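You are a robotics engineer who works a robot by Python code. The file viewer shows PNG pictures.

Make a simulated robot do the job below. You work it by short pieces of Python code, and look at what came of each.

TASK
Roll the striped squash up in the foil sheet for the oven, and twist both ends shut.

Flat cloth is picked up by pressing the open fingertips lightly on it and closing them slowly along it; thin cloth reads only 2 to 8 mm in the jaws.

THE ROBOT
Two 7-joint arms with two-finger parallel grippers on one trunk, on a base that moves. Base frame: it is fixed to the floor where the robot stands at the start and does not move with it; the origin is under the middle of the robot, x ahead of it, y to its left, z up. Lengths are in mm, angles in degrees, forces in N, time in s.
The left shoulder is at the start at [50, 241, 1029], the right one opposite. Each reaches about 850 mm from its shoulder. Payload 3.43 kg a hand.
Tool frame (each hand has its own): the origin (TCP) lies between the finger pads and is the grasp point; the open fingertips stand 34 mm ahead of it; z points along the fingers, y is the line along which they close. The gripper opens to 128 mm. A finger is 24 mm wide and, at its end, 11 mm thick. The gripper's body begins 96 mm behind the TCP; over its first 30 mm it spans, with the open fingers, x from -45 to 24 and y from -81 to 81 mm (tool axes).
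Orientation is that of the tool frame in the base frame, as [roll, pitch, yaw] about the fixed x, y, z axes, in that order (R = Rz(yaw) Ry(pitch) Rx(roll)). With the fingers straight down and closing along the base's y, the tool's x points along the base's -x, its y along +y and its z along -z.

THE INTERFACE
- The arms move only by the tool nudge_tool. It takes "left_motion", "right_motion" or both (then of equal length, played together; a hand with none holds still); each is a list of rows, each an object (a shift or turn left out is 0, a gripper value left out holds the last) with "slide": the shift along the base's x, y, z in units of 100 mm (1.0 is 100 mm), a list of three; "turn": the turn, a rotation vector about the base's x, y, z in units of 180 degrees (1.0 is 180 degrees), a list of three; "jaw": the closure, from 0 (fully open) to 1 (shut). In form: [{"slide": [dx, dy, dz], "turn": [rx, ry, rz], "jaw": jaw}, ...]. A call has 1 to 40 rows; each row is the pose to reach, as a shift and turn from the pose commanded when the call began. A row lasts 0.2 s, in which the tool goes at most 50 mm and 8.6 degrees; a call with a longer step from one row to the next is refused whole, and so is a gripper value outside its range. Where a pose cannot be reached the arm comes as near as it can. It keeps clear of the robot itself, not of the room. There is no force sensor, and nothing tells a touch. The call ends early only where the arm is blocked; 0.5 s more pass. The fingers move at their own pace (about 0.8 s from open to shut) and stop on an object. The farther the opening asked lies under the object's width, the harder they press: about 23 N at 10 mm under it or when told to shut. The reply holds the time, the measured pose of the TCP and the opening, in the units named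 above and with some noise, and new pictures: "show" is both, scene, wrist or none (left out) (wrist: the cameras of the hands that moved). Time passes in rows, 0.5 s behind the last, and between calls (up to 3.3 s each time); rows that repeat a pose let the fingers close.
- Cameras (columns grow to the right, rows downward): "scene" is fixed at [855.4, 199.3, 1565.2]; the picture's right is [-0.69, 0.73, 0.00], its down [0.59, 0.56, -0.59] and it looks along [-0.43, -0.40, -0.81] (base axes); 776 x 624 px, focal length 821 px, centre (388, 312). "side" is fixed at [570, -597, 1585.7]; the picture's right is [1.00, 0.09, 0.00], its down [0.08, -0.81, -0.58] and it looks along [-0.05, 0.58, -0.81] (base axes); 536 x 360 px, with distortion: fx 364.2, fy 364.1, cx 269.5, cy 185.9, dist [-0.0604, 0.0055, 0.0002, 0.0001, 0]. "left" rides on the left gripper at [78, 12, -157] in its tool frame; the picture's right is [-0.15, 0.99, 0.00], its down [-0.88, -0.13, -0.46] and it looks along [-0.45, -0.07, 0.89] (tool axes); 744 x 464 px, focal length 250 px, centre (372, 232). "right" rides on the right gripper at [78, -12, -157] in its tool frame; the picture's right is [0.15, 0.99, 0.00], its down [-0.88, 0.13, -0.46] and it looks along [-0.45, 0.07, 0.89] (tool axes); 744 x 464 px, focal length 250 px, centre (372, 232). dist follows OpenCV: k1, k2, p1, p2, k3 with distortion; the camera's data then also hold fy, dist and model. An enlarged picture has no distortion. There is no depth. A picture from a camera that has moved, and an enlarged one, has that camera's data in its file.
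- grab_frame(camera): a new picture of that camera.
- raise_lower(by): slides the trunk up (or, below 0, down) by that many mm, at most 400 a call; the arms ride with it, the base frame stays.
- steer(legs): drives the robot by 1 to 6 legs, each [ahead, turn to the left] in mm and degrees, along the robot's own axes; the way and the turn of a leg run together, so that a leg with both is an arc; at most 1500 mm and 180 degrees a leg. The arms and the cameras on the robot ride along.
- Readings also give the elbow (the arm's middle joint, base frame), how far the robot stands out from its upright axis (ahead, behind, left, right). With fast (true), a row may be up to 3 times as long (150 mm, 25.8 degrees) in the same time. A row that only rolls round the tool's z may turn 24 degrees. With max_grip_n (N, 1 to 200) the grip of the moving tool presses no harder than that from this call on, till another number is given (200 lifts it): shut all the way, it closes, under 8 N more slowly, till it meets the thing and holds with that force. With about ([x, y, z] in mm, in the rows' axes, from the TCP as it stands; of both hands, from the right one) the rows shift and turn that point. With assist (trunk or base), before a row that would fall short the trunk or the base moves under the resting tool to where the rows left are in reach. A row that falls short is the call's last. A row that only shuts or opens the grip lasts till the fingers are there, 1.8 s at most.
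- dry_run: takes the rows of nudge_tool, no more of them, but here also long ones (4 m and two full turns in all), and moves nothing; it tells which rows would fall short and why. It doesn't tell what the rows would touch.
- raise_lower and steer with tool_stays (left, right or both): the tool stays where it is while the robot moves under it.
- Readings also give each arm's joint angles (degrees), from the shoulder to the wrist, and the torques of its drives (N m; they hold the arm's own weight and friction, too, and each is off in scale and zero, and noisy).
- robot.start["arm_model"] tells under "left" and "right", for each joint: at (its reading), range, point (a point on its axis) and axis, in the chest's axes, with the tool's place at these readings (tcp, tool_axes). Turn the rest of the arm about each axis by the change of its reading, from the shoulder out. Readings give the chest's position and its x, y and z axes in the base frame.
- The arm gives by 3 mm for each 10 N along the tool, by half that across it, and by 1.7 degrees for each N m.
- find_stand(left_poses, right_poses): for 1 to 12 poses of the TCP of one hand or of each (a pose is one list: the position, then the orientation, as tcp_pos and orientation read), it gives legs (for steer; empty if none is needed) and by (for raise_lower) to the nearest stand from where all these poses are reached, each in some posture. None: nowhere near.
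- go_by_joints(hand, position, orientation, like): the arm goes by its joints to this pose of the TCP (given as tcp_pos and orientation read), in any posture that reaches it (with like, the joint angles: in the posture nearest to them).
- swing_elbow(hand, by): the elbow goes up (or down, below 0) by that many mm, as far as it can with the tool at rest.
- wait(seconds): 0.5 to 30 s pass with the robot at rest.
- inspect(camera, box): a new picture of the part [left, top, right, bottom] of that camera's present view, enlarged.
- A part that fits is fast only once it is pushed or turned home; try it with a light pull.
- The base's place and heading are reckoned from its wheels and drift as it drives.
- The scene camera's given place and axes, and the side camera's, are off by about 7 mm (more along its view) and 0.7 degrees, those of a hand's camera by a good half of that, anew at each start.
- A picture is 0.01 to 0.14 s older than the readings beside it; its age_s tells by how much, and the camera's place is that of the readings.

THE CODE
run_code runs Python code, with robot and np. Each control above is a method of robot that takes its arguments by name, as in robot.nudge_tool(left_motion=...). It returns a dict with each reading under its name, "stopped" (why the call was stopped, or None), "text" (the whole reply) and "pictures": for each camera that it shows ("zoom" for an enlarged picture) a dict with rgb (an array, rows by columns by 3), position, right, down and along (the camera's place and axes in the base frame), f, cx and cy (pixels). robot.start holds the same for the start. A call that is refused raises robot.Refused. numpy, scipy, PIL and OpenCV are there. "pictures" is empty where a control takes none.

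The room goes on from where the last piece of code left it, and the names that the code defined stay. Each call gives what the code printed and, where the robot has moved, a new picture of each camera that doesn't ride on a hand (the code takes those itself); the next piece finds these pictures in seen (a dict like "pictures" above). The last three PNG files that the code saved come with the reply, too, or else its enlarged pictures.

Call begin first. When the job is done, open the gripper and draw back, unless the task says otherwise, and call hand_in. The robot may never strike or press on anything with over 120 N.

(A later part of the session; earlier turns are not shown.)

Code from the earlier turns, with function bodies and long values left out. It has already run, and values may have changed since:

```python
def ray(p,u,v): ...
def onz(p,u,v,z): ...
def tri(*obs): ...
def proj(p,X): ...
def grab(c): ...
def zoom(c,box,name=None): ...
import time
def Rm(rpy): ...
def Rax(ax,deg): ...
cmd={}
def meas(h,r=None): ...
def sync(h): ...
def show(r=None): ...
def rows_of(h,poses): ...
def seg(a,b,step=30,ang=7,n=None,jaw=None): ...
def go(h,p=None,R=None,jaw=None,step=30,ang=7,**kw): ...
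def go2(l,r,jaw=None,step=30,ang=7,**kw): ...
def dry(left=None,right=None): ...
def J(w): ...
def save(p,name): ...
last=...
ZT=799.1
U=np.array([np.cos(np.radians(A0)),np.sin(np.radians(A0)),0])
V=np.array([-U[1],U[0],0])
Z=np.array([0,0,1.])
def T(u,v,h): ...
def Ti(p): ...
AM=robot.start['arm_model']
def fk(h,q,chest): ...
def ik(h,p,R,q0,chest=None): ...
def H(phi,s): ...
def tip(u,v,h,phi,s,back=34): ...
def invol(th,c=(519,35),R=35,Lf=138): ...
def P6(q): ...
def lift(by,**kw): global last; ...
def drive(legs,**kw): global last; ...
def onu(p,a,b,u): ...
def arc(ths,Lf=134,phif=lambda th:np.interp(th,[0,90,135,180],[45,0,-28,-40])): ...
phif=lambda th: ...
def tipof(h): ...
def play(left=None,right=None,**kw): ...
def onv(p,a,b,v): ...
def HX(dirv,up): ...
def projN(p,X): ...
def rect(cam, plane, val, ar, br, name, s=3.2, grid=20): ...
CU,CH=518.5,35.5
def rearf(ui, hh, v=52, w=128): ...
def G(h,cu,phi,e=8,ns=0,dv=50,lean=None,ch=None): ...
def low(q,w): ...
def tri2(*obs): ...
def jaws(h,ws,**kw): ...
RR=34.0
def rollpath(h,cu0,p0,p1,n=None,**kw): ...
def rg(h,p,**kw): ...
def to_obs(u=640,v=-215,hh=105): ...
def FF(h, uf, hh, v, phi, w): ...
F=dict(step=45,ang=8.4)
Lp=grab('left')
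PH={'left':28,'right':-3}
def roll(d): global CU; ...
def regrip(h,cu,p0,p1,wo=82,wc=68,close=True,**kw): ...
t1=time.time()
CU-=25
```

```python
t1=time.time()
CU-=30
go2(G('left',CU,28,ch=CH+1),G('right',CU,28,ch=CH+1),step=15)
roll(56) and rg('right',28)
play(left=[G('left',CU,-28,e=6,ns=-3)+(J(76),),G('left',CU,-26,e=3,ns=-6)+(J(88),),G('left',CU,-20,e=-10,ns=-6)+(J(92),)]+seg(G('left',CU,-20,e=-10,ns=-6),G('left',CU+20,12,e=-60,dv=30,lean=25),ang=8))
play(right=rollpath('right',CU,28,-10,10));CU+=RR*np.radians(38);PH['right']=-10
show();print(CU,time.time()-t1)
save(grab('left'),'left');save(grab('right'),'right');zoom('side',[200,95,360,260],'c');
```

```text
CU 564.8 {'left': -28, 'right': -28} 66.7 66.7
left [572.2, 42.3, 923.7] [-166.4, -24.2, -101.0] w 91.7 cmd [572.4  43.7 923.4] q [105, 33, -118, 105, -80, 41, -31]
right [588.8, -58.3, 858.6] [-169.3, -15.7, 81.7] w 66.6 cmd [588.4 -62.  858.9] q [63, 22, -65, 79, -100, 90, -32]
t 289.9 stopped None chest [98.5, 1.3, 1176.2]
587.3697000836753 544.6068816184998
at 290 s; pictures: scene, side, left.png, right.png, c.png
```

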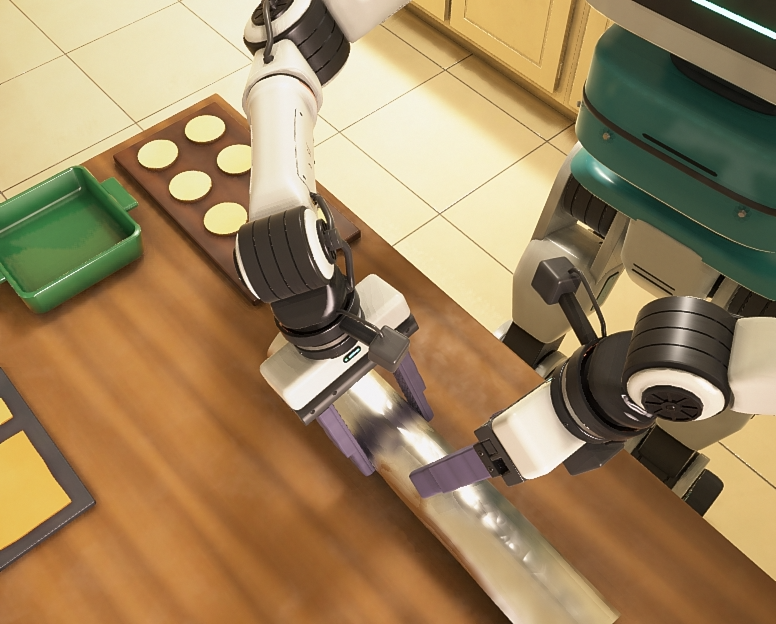

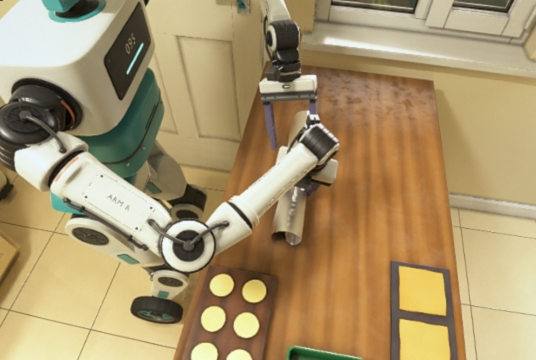

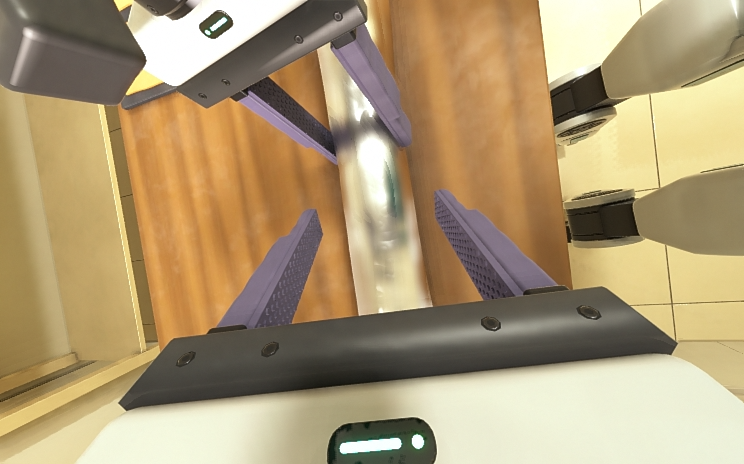

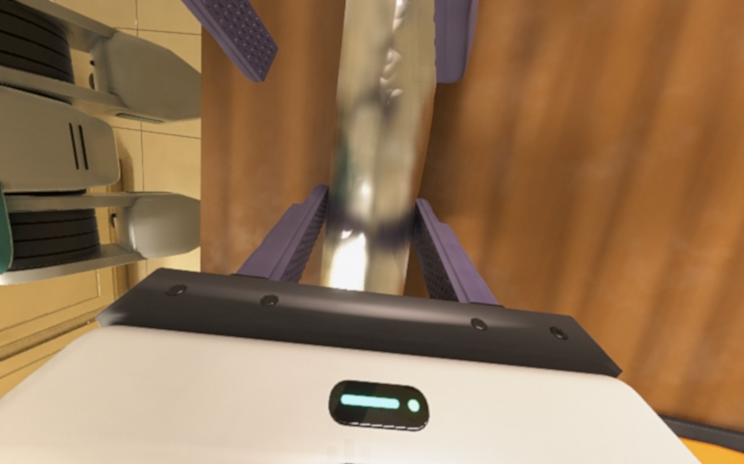

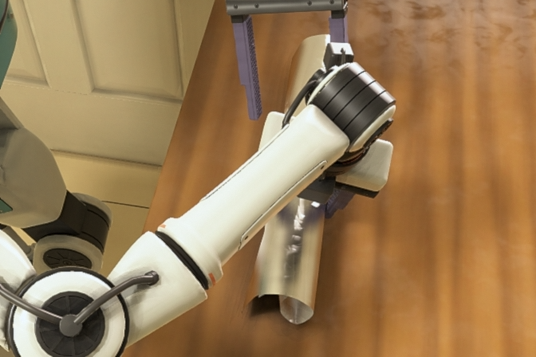

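```python
t1=time.time()
HK=dict(dv=15,lean=25)
P=seg(cmd['left'],G('left',CU,15,e=8,ns=-1,**HK),step=18)+[G('left',CU,15,e=12,**HK)+(J(80),)]+[G('left',CU,15,e=14,**HK)+(J(w),) for w in(70,55,55,55)]
print(low(P[-1],67),dry(left=P))
play(left=P,max_grip_n=25)
P=[G('right',CU,-10)+(J(w),) for w in(76,90,90)]+seg(G('right',CU,-10),G('right',CU,-10,e=-90,dv=80),step=30)
play(right=P)
show()
def TW(h,p,roll_):
    # hand along the roll's axis; roll_=0: camera up; + = about +V
    s=1 if h=='right' else -1
    R=Rax(V,roll_)*HX(s*V,Z);return (np.array(p)-R.apply([0,0,34]),R)
for hh in(150,200):
  for u in(520,580):
    for ro in(-90,0):
        q=TW('right',T(u,-130,hh),ro);print(u,hh,ro,ik('right',q[0],q[1],np.array([20,35,4,75,-73,98,-100.])))
print(time.time()-t1)
```

```text
5.6 every row is in reach
left [587.9, 25.8, 851.6] [-163.3, -24.0, -102.5] w 66.9 cmd [588.   27.2 850.8] q [99, 27, -123, 100, -90, 31, -27]
right [603.1, -91.7, 956.4] [-169.4, -15.8, 81.5] w 89.6 cmd [602.6 -93.4 955.4] q [72, 26, -60, 80, -93, 100, -32]
t 294.6 stopped None chest [99.3, 0.3, 1175.1]
520 150 -90 (array([   7.,   20.,   19.,   92.,  -70.,  102., -165.]), 0.0, array([ 202., -352.,  890.]))
520 150 0 (array([  4.,  30.,  10.,  93., -60.,  92., -79.]), 0.0, array([ 186., -399.,  910.]))
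580 150 -90 (array([  18.,   22.,   13.,   78.,  -71.,  101., -169.]), 0.0, array([ 257., -362.,  910.]))
580 150 0 (array([ 17.,  29.,   5.,  78., -63.,  94., -81.]), 0.0, array([ 247., -392.,  922.]))
520 200 -90 (array([   9.,   20.,   21.,   99.,  -68.,  101., -155.]), 0.0, array([ 214., -355.,  894.]))
520 200 0 (array([  5.,  33.,  11.,  99., -58.,  90., -71.]), 0.0, array([ 193., -411.,  919.]))
580 200 -90 (array([  20.,   23.,   14.,   85.,  -70.,  100., -160.]), 0.0, array([ 265., -365.,  915.]))
580 200 0 (array([ 18.,  31.,   5.,  85., -61.,  92., -74.]), 0.0, array([ 252., -403.,  931.]))
111.0465784072876
at 295 s; pictures: scene, side
```

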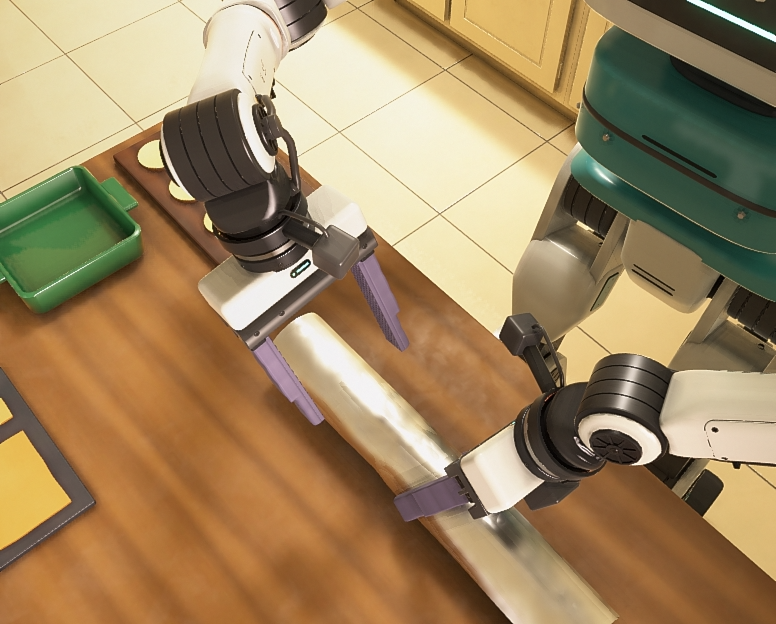

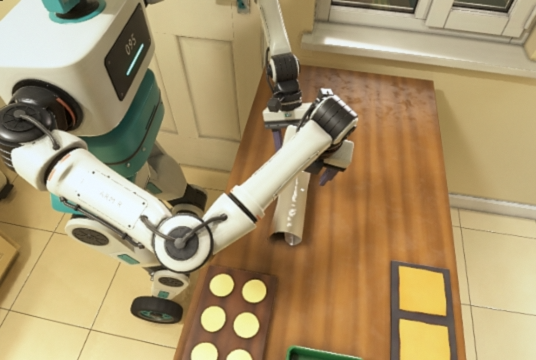

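```python
t1=time.time()
PU,PHH=560,170
hold=G('left',PU,0,e=14,ch=PHH,**HK)
q=TW('right',T(PU,-215,PHH+10),-10)
w=(T(575,-230,200),Rax(U,35)*H(0,1))
rp=seg(cmd['right'],w,**F)+seg(w,q,**F)
n0=len(seg(cmd['right'],w,**F))
lp=[tuple(cmd['left'])]*n0+seg(cmd['left'],G('left',CU,15,e=14,ch=CH+20,**HK),step=10)+seg(G('left',CU,15,e=14,ch=CH+20,**HK),hold,step=16)
d=dry(left=lp+[lp[-1]]*(len(rp)-len(lp)),right=rp+[rp[-1]]*(len(lp)-len(rp)));print(d,len(lp),len(rp))
if 'every' in d: play(left=lp,right=[x[:2]+(0,) for x in rp])
show();print(last['right_elbow'],time.time()-t1)
save(grab('right'),'right');zoom('side',[190,70,370,260],'c');zoom('scene',[180,180,500,460],'b');
```

```text
every row is in reach 15 12
left [564.2, 28.5, 986.8] [-179.4, -24.7, -95.9] w 66.8 cmd [565.1  29.3 985.9] q [108, 29, -109, 96, -60, 58, -40]
right [534.9, -297.2, 981.2] [88.7, -80.2, 175.8] w 127.7 cmd [ 534.6 -299.7  979.1] q [18, 61, -24, 76, -25, 86, -108]
t 298.7 stopped None chest [99.6, 0.4, 1174.7]
[217.3, -509.5, 1033.5] 122.4728639125824
at 299 s; pictures: scene, side, right.png, c.png, b.png
```

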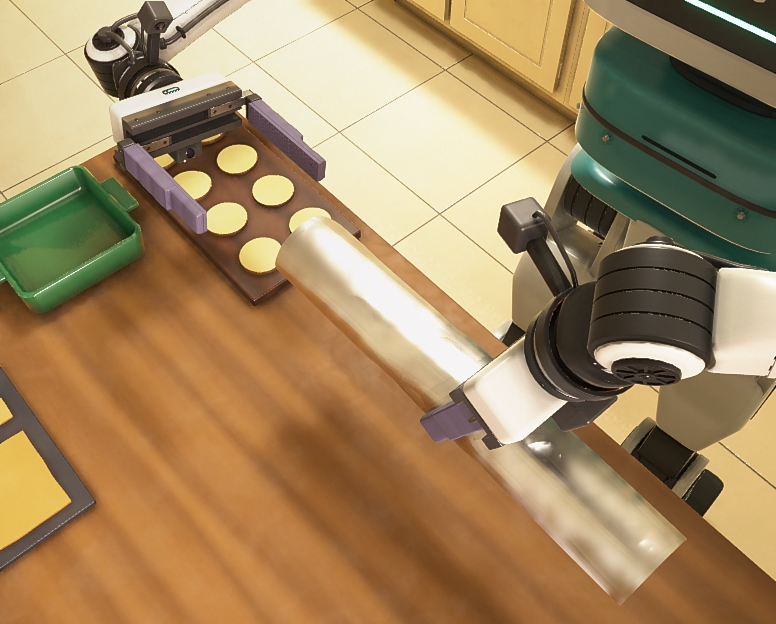

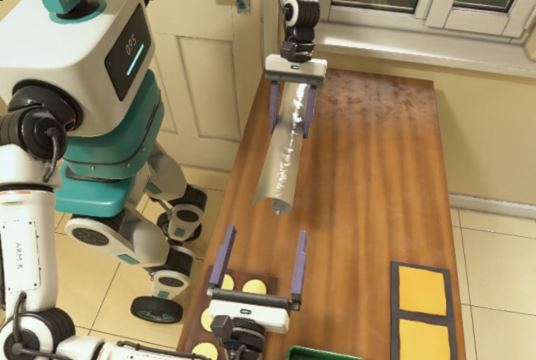

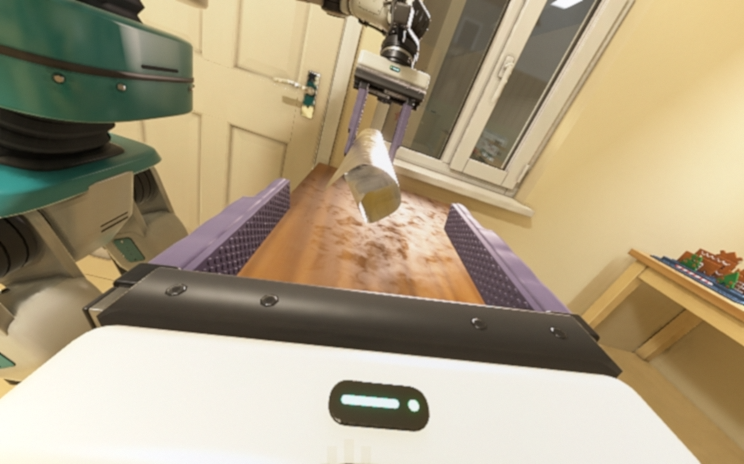

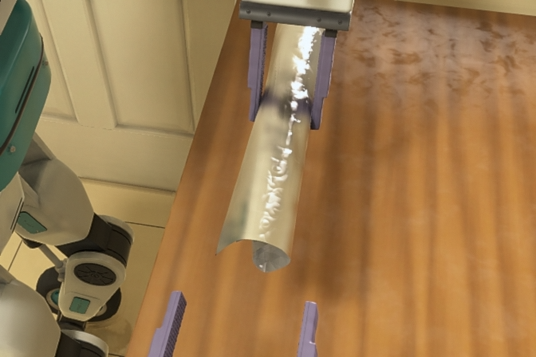

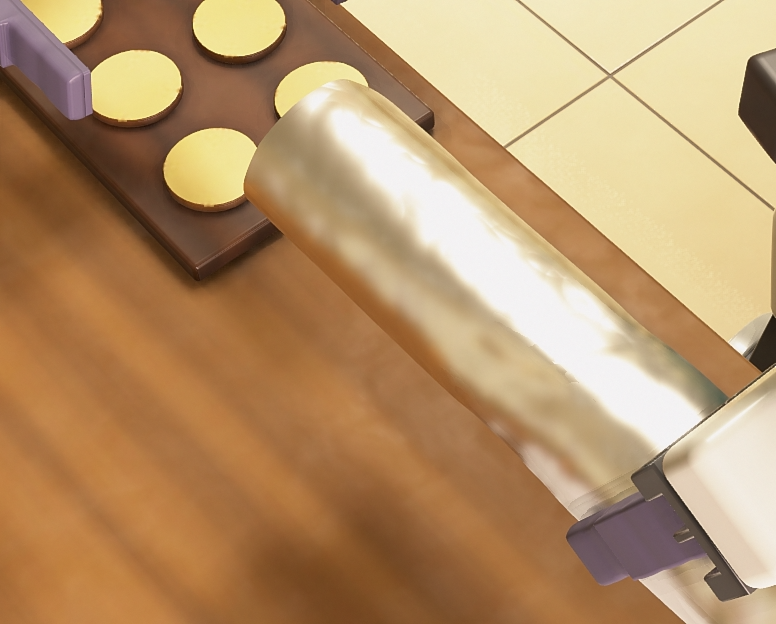

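```python
Rp=grab('right');sc=seen['scene'];sd=seen['side']
zs=zoom('side',[240,170,320,230],'c')
print('corner',[Ti(x) if i==0 else x for i,x in enumerate(tri((Rp,331,186),(sd,252,206)))])
print('bottom',[Ti(x) if i==0 else x for i,x in enumerate(tri((Rp,372,222),(sd,279,215)))])
print('top',[Ti(x) if i==0 else x for i,x in enumerate(tri((sc,316,216),(sd,270,197)))])
rect('right','v',-155,(480,640),(100,240),'a',s=5)
save(grab('left'),'left')
print(last['left_joint torques'],last['right_joint torques'])
```

```text
corner [array([ 518.7, -166.7,  176. ]), [2.3, 2.3]]
bottom [array([ 571. , -161.2,  149.2]), [0.6, 0.6]]
top [array([ 546.4, -154.5,  202.9]), [4.7, 4.7]]
[14.79, -0.01, 5.2, -2.86, 0.3, -0.86, 0.05] [6.51, 10.36, 4.72, 2.7, 1.19, 0.33, -0.14]
at 302 s; pictures: c.png, a.png, left.png
```

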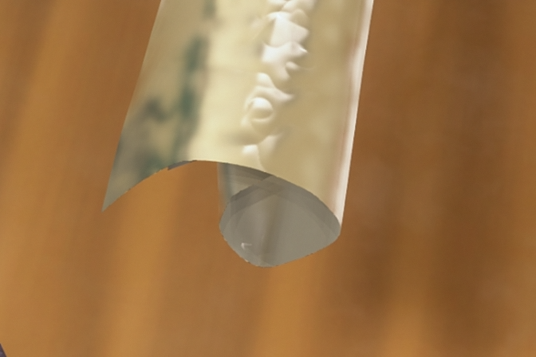

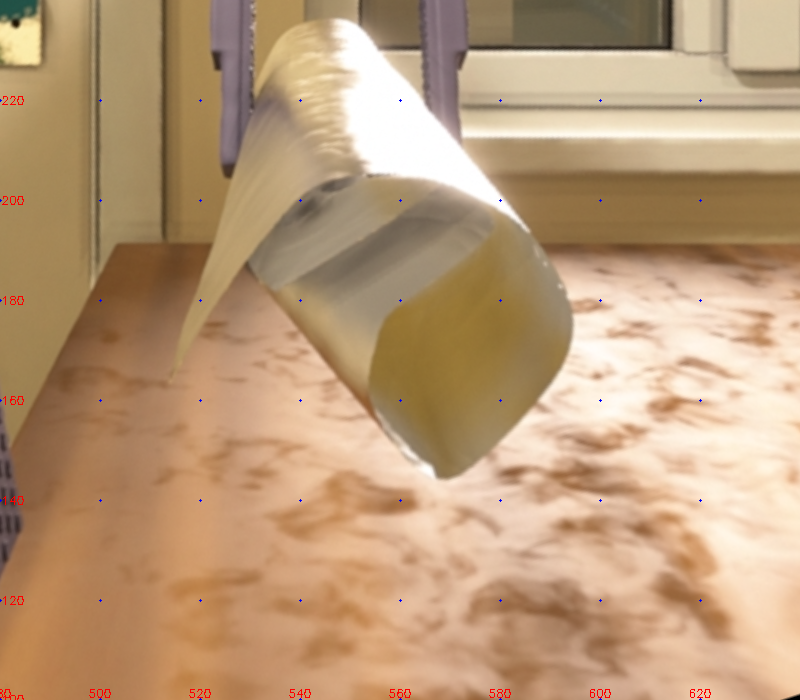

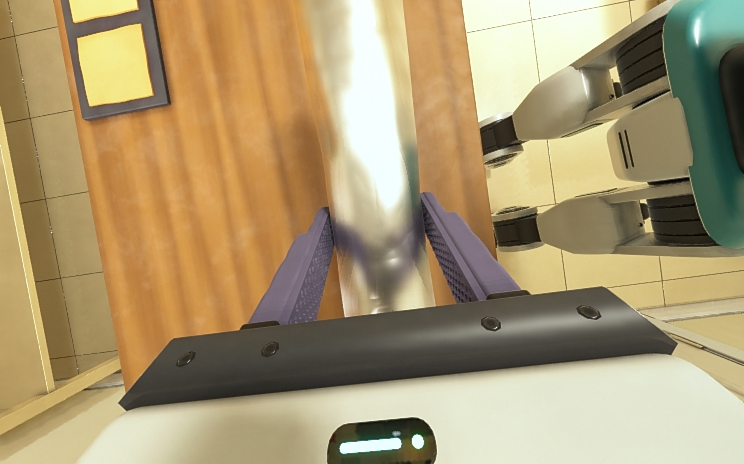

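```python
t1=time.time()
def rollrows(h,p0,p1,r0,r1,step=22,jaw=None):
    n=int(np.ceil(abs(r1-r0)/step));p0=np.array(p0);p1=np.array(p1)
    return [TW(h,p0+(p1-p0)*k/n,r0+(r1-r0)*k/n)+(jaw,) for k in range(1,n+1)]
pa=T(PU,-215,PHH+10)
P=rollrows('right',pa,pa,-10,180)
pb=T(PU,-88,PHH+4)
P+=seg(TW('right',pa,180),TW('right',T(PU,-185,PHH+4),180),step=35)+seg(TW('right',T(PU,-185,PHH+4),180),TW('right',pb,180),step=30)
P2=[TW('right',T(PU,v,PHH+4),180)+(J(w),) for v,w in[(-88,105),(-88,85),(-88,68),(-87.5,56),(-87,46),(-86,38),(-85,30),(-84,22),(-84,22)]]
d=dry(right=P+P2+rollrows('right',pb,pb,180,262));print(d)
if 'every' in d: play(right=P+P2,max_grip_n=15)
show();print(last['left_joint torques'],time.time()-t1)
save(grab('right'),'right');zoom('side',[230,140,340,240],'c');zoom('scene',[180,150,500,430],'b');
```

```text
every row is in reach
left [564.6, 28.4, 986.9] [-179.9, -24.9, -95.7] w 66.8 cmd [565.1  29.3 985.9] q [108, 29, -109, 95, -59, 58, -40]
right [546.0, -165.9, 972.4] [95.8, 89.5, -179.3] w 22.3 cmd [ 546.7 -169.2  973.1] q [40, 63, -60, 91, -13, 61, 72]
t 314.6 stopped None chest [100.2, 1.6, 1176.7]
[15.19, -0.16, 5.18, -2.83, 0.35, -0.86, 0.06] 396.0091755390167
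at 315 s; pictures: scene, side, right.png, c.png, b.png
```

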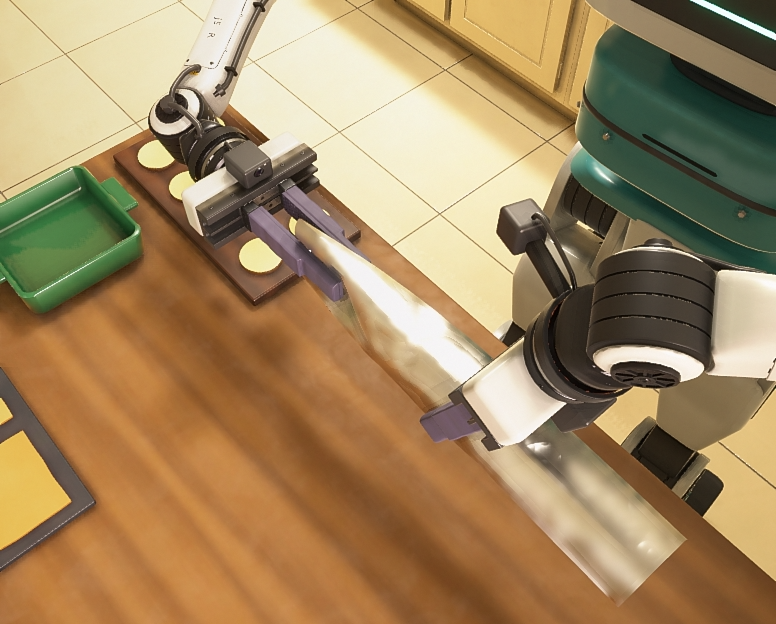

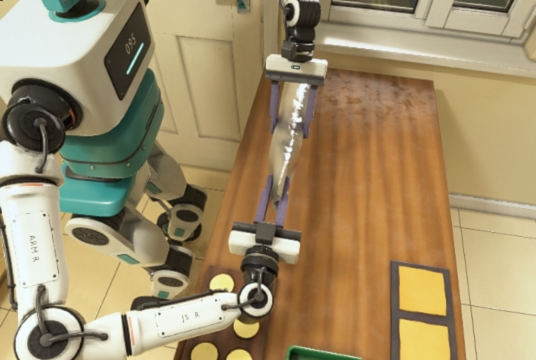

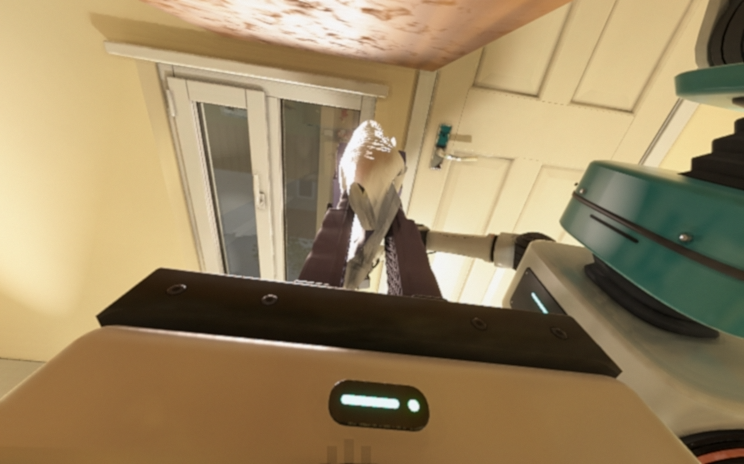

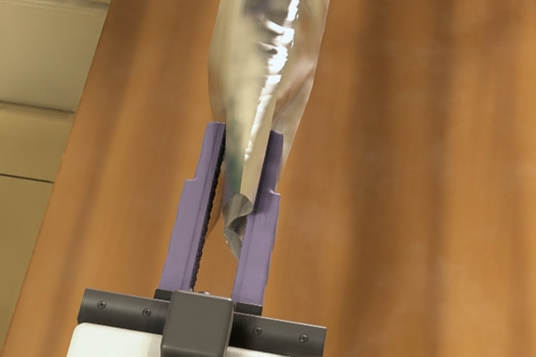

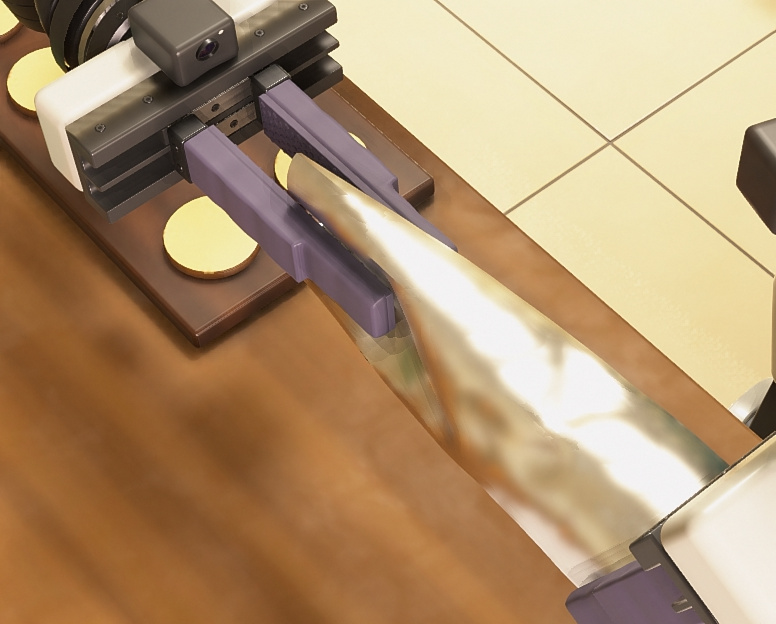

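```python
t1=time.time()
pb=T(PU,-86,PHH+2)
P=[TW('right',pb,180)+(J(w),) for w in(50,80,110,125)]+rollrows('right',pb,pb,180,270)
play(right=P)
zoom('side',[230,140,340,240],'a')
P2=[TW('right',T(PU,v,PHH+2),270)+(J(w),) for v,w in[(-86,105),(-86,88),(-86,72),(-86,60),(-85,50),(-84,40),(-83,30),(-82,22),(-81,14),(-81,14)]]
play(right=P2)
show();print(last['left_joint torques'],time.time()-t1)
p=zoom('right',[270,100,480,300],'right');zoom('scene',[180,150,500,430],'b');
```

```text
left [564.6, 28.2, 987.0] [-179.8, -25.0, -95.7] w 66.8 cmd [565.1  29.3 985.9] q [108, 29, -109, 95, -59, 58, -40]
right [546.3, -163.3, 969.1] [90.1, -0.3, 174.9] w 14.1 cmd [ 547.  -166.2  971.1] q [52, 64, -78, 91, -4, 60, 155]
t 330.9 stopped None chest [100.2, 1.5, 1176.7]
[14.74, -0.33, 5.18, -2.89, 0.3, -0.75, 0.04] 370.2297592163086
at 331 s; pictures: scene, side, a.png, right.png, b.png
```

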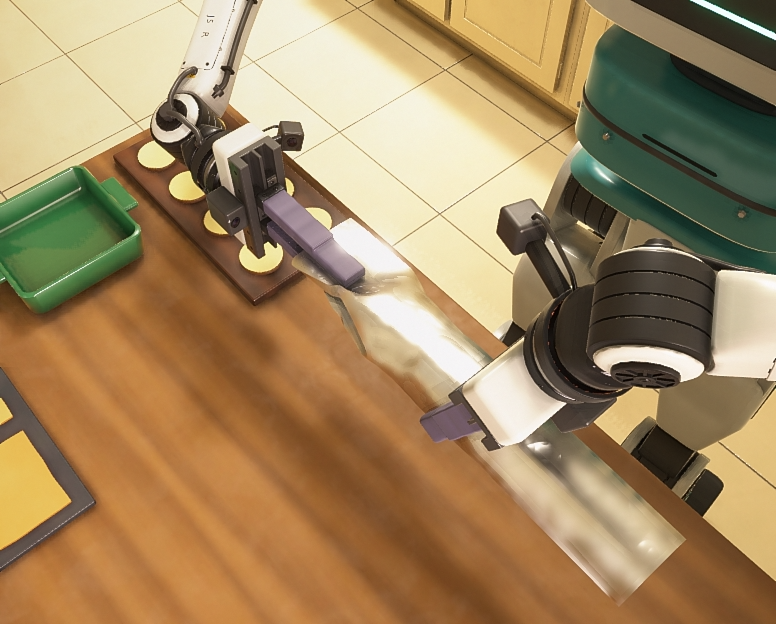

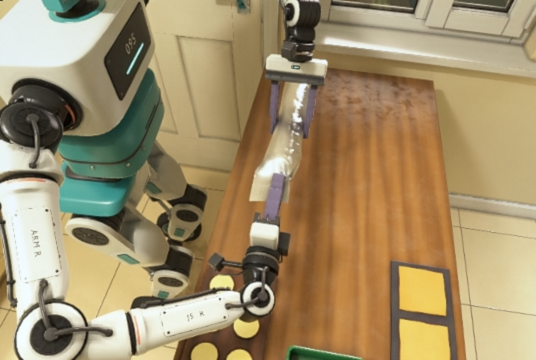

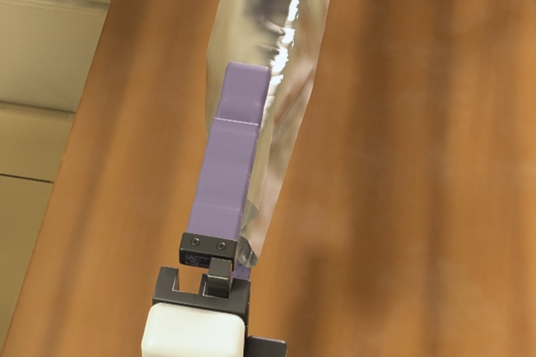

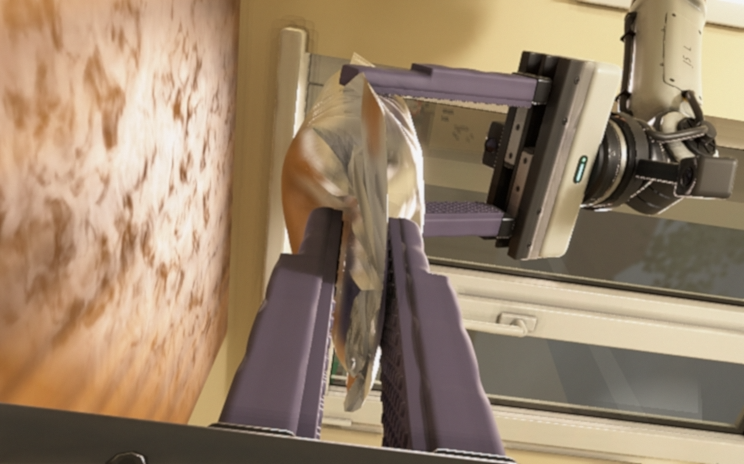

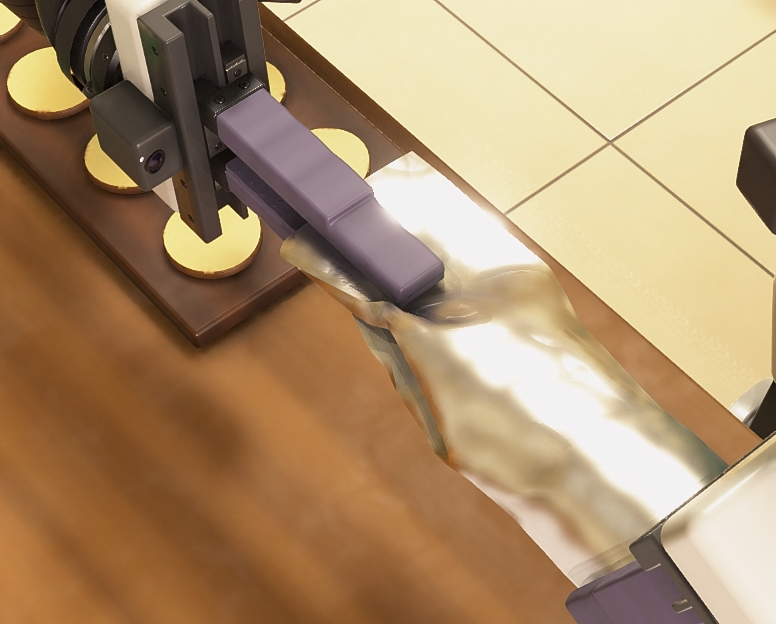

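```python
t1=time.time()
def wrench(h,t0,r=None):
    r=r or last;q=r[h+'_joint angles'];ch=np.array(r['chest position']);m=AM[h]
    P,_,pts=fk(h,q,ch);R=np.eye(3);A=[]
    for i in range(7):
        a=R@np.array(m['axis'][i]);A.append(np.r_[np.cross(a,(P-pts[i])/1000)@np.array([U,V,Z]).T])
        R=R@Rax(m['axis'][i],q[i]-m['at'][i]).as_matrix()
    w=1/np.array([.5,.6,.2,.35,.06,.06,.05]);d=np.array(r[h+'_joint torques'])-t0
    return (-np.linalg.lstsq(np.array(A)*w[:,None],d*w,rcond=None)[0]).round(1)
P=[TW('right',T(PU,v,PHH+1),270)+(J(w),) for v,w in[(-81,30),(-90,36),(-103,36),(-116,36)]]+[TW('right',T(PU,-116,PHH+1),270)+(1,)]
play(right=P,max_grip_n=22)
tl0=np.array(last['left_joint torques']);tr0=np.array(last['right_joint torques']);print(last['right_width'],tl0,tr0)
def twist(h,r0,r1,v0,v1,step=13):
    ok=play(**{h:rollrows(h,T(PU,v0,PHH+1),T(PU,v1,PHH+1),r0,r1,step)})
    o='left' if h=='right' else 'right'
    print('roll',r1,'tip',tipof(h),'w',last[h+'_width'],'q7',last[h+'_joint angles'][6],'tq7',last[h+'_joint torques'][6],'force on holder',wrench(o,tl0 if o=='left' else tr0),'holder',Ti(last[o+'_tcp_pos']),last[o+'_width'])
    return ok
twist('right',270,150,-116,-108)
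print(time.time()-t1)
zoom('side',[230,140,340,240],'c');zoom('right',[270,100,480,300],'right');zoom('scene',[180,150,500,430],'b');
```

```text
2.0 [14.82 -0.26  5.17 -2.93  0.24 -0.65  0.06] [ 8.57  5.44  4.96  1.24  0.97  0.75 -0.15]
roll 150 tip [ 560.4 -104.1  172.6] w 2.0 q7 42.8 tq7 -0.24 force on holder [ 0.4 -3.1 -1. ] holder [559.9  80.3 187.6] 66.8
158.10760593414307
at 336 s; pictures: scene, side, c.png, right.png, b.png
```

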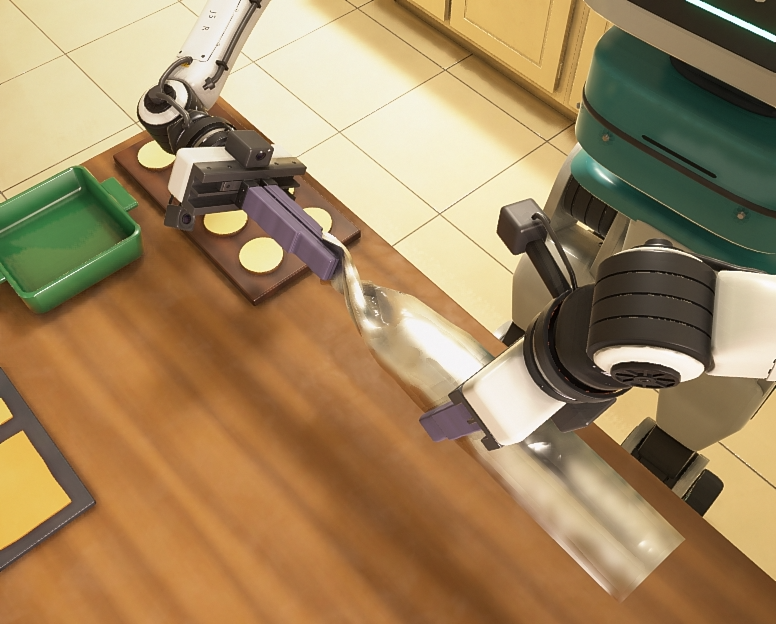

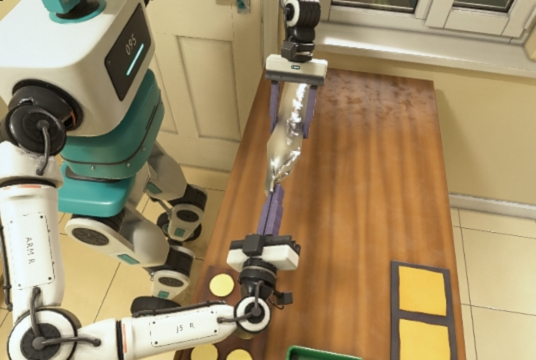

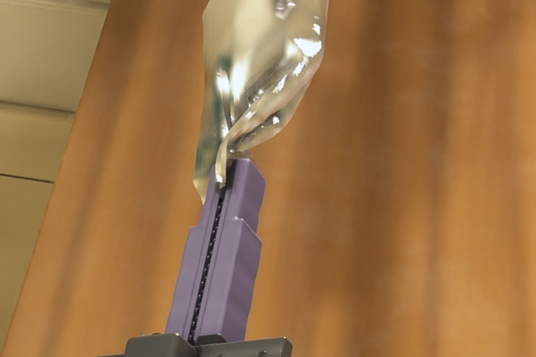

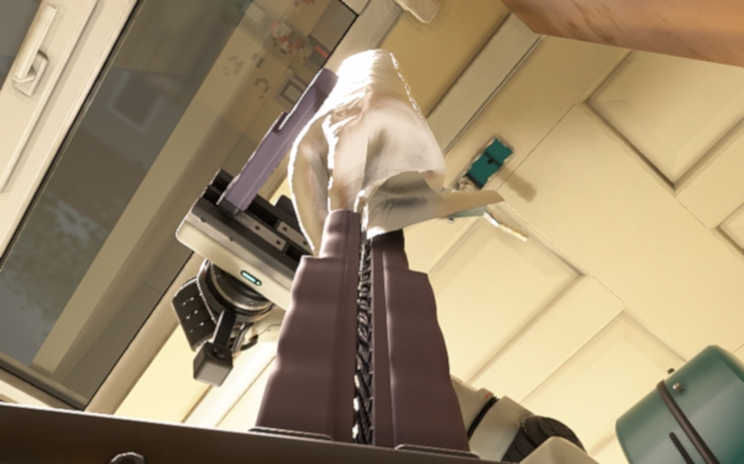

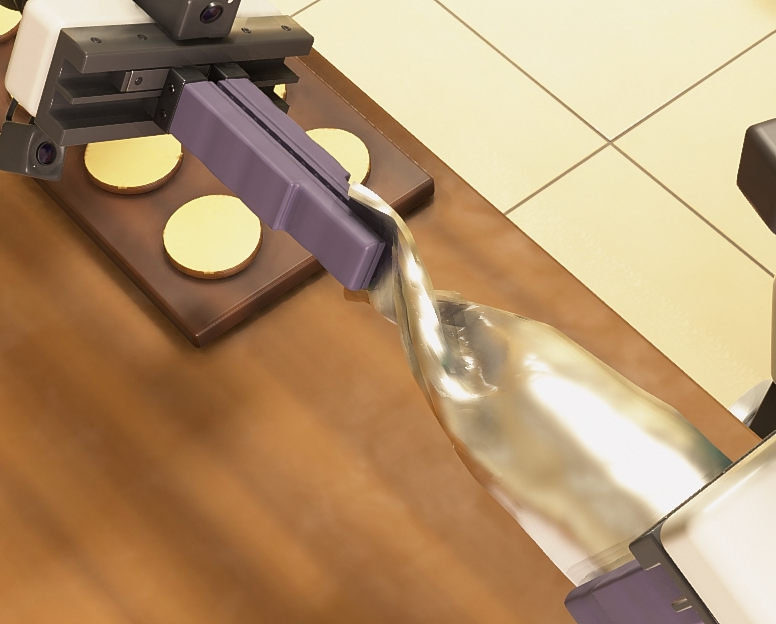

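```python
t1=time.time()
twist('right',150,50,-108,-96)
zoom('scene',[180,150,500,430],'a')
f=wrench('left',tl0)
if abs(f[1])<9: twist('right',50,-52,-96,-84 if abs(f[1])>2 else -87)
print(time.time()-t1)
zoom('side',[230,140,340,240],'c');zoom('scene',[180,150,500,430],'b');
```

```text
roll 50 tip [559.4 -91.8 172.3] w 1.9 q7 -47.1 tq7 -0.23 force on holder [0.  0.4 0. ] holder [560.   80.8 187.5] 66.8
roll -52 tip [559.8 -83.7 171.4] w 1.9 q7 -136.7 tq7 -0.13 force on holder [ 0.6 -0.8 -0.1] holder [560.1  80.6 187.7] 66.8
157.96465802192688
at 340 s; pictures: scene, side, a.png, c.png, b.png
```

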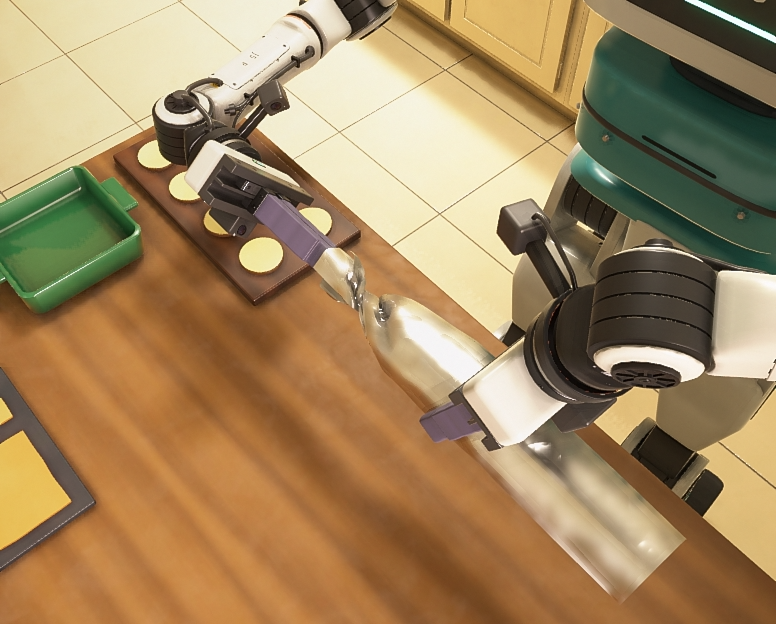

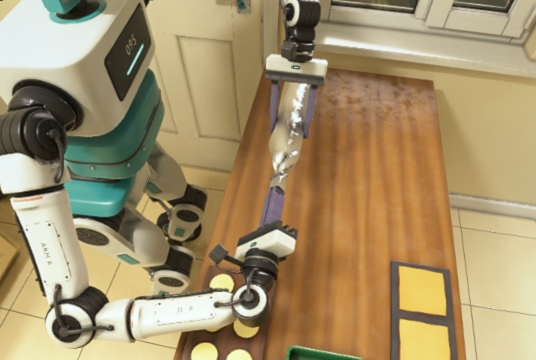

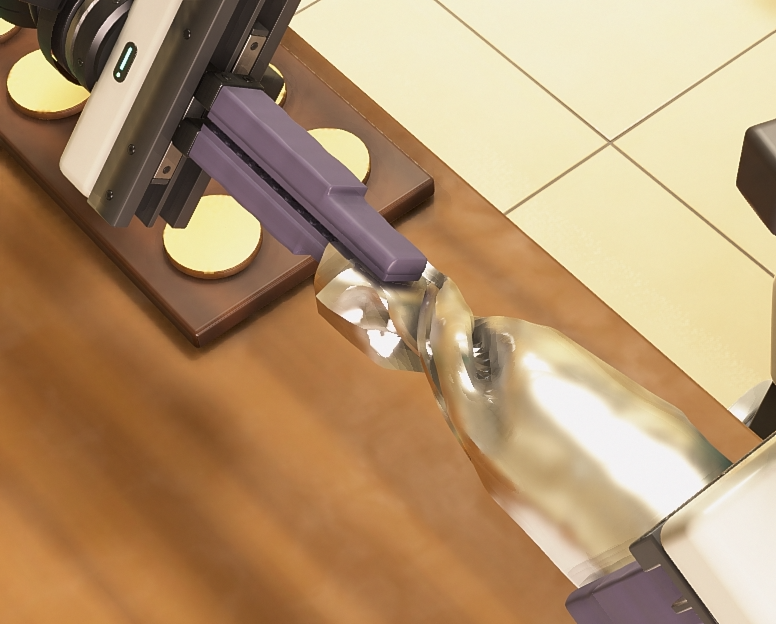

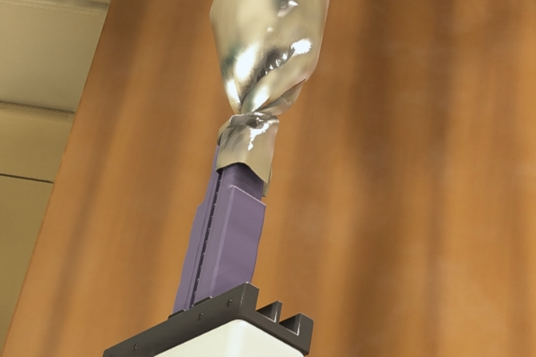

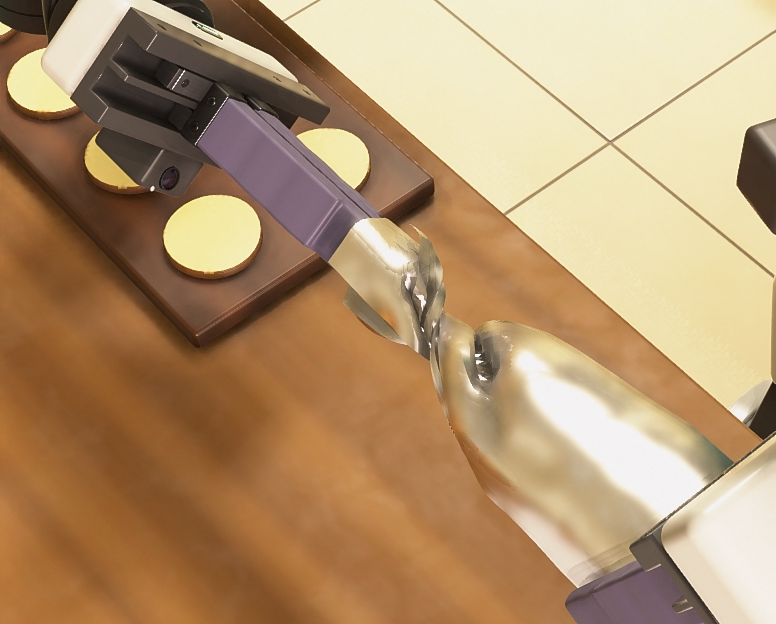

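```python
t1=time.time()
twist('right',-52,-80,-87,-86)
zoom('scene',[270,220,430,360],'a')
P=[TW('right',T(PU,-86,PHH+1),-80)+(J(w),) for w in(8,13)]+[TW('right',T(PU,v,PHH+1),-80)+(J(13),) for v in(-92,-99,-106,-114,-124,-136,-150,-165)]
play(right=P);show()
print(wrench('left',tl0),time.time()-t1)
zoom('side',[240,140,320,220],'c');zoom('scene',[270,220,430,360],'b');
```

```text
roll -80 tip [560.  -82.4 170.6] w 1.9 q7 -162.8 tq7 -0.17 force on holder [ 0.5 -0.5 -0.1] holder [560.1  80.6 187.6] 66.8
left [565.0, 28.6, 986.7] [-179.8, -24.8, -95.8] w 66.8 cmd [565.1  29.3 985.9] q [108, 29, -109, 95, -59, 58, -40]
right [538.9, -246.1, 968.2] [89.9, -10.0, 174.3] w 13.4 cmd [ 539.2 -249.9  970.1] q [12, 45, -5, 83, -45, 86, -166]
t 343.6 stopped None chest [100.4, 1.1, 1174.6]
[-0.1  0.7  0.3] 109.75916576385498
at 344 s; pictures: scene, side, a.png, c.png, b.png
```

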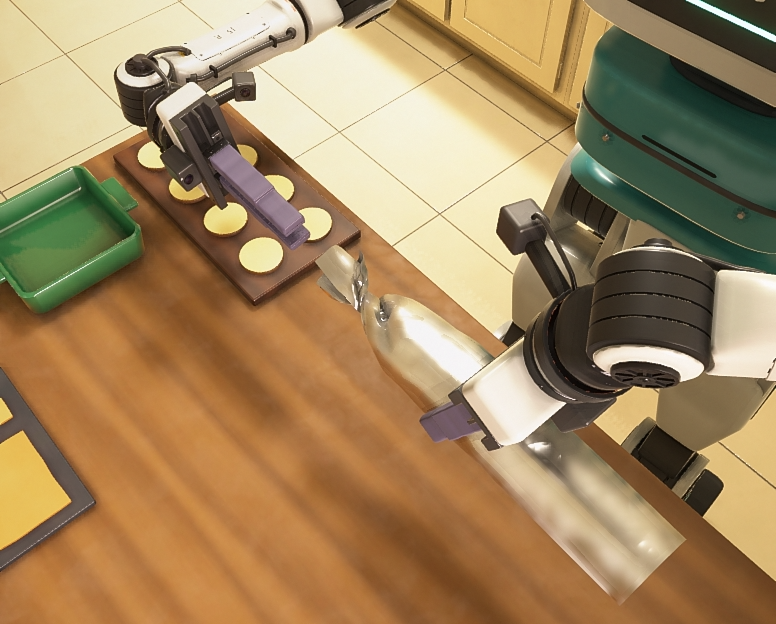

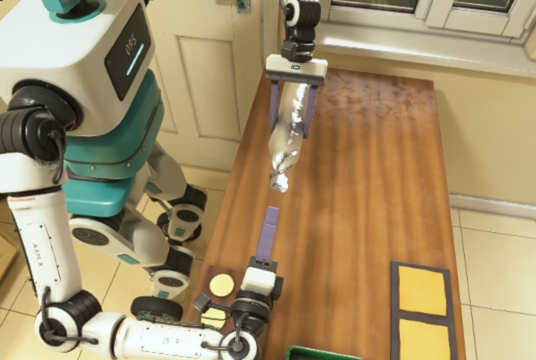

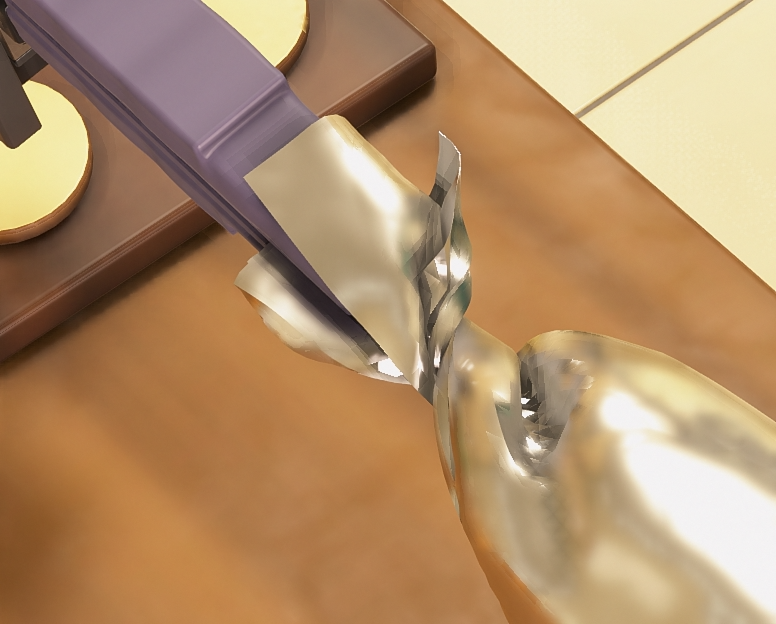

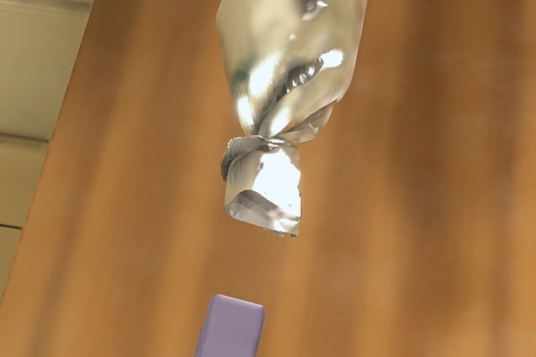

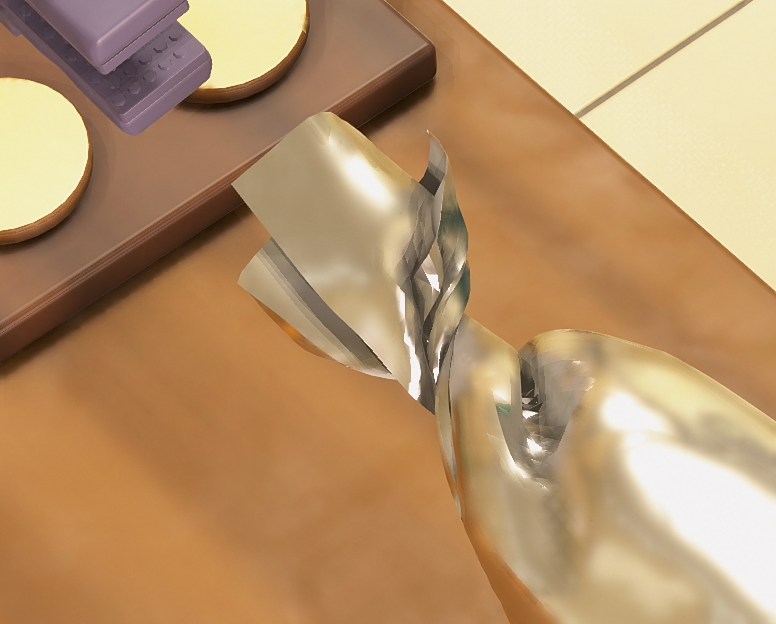

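```python
t1=time.time()
pa=T(PU,-165,PHH+1)
P=rollrows('right',pa,pa,-80,95,jaw=J(80))+[TW('right',T(PU,v,PHH+1),95)+(J(80),) for v in(-140,-115,-98,-90)]+[TW('right',T(PU,-90,PHH+1),95)+(J(w),) for w in(55,35,18,0)]
play(right=P,max_grip_n=18);print(last['right_width'],wrench('left',tl0))
zoom('scene',[270,220,430,360],'a')
twist('right',95,15,-90,-86)
f=wrench('left',tl0)
if abs(f[1])<8: twist('right',15,-65,-86,-80 if abs(f[1])>2.5 else -82)
print(time.time()-t1)
zoom('side',[240,140,320,220],'c');zoom('scene',[270,220,430,360],'b');
```

```text
2.0 [-0.1  0.6  0.3]
roll 15 tip [558.9 -83.2 171.2] w 2.0 q7 -76.9 tq7 -0.16 force on holder [ 0.1 -0.4 -0. ] holder [559.9  80.7 187.6] 66.8
roll -65 tip [559.6 -77.3 170.4] w 2.0 q7 -147.9 tq7 -0.11 force on holder [-0.2  0.7  0.5] holder [559.9  80.8 187.6] 66.8
142.01642155647278
at 353 s; pictures: scene, side, a.png, c.png, b.png
```

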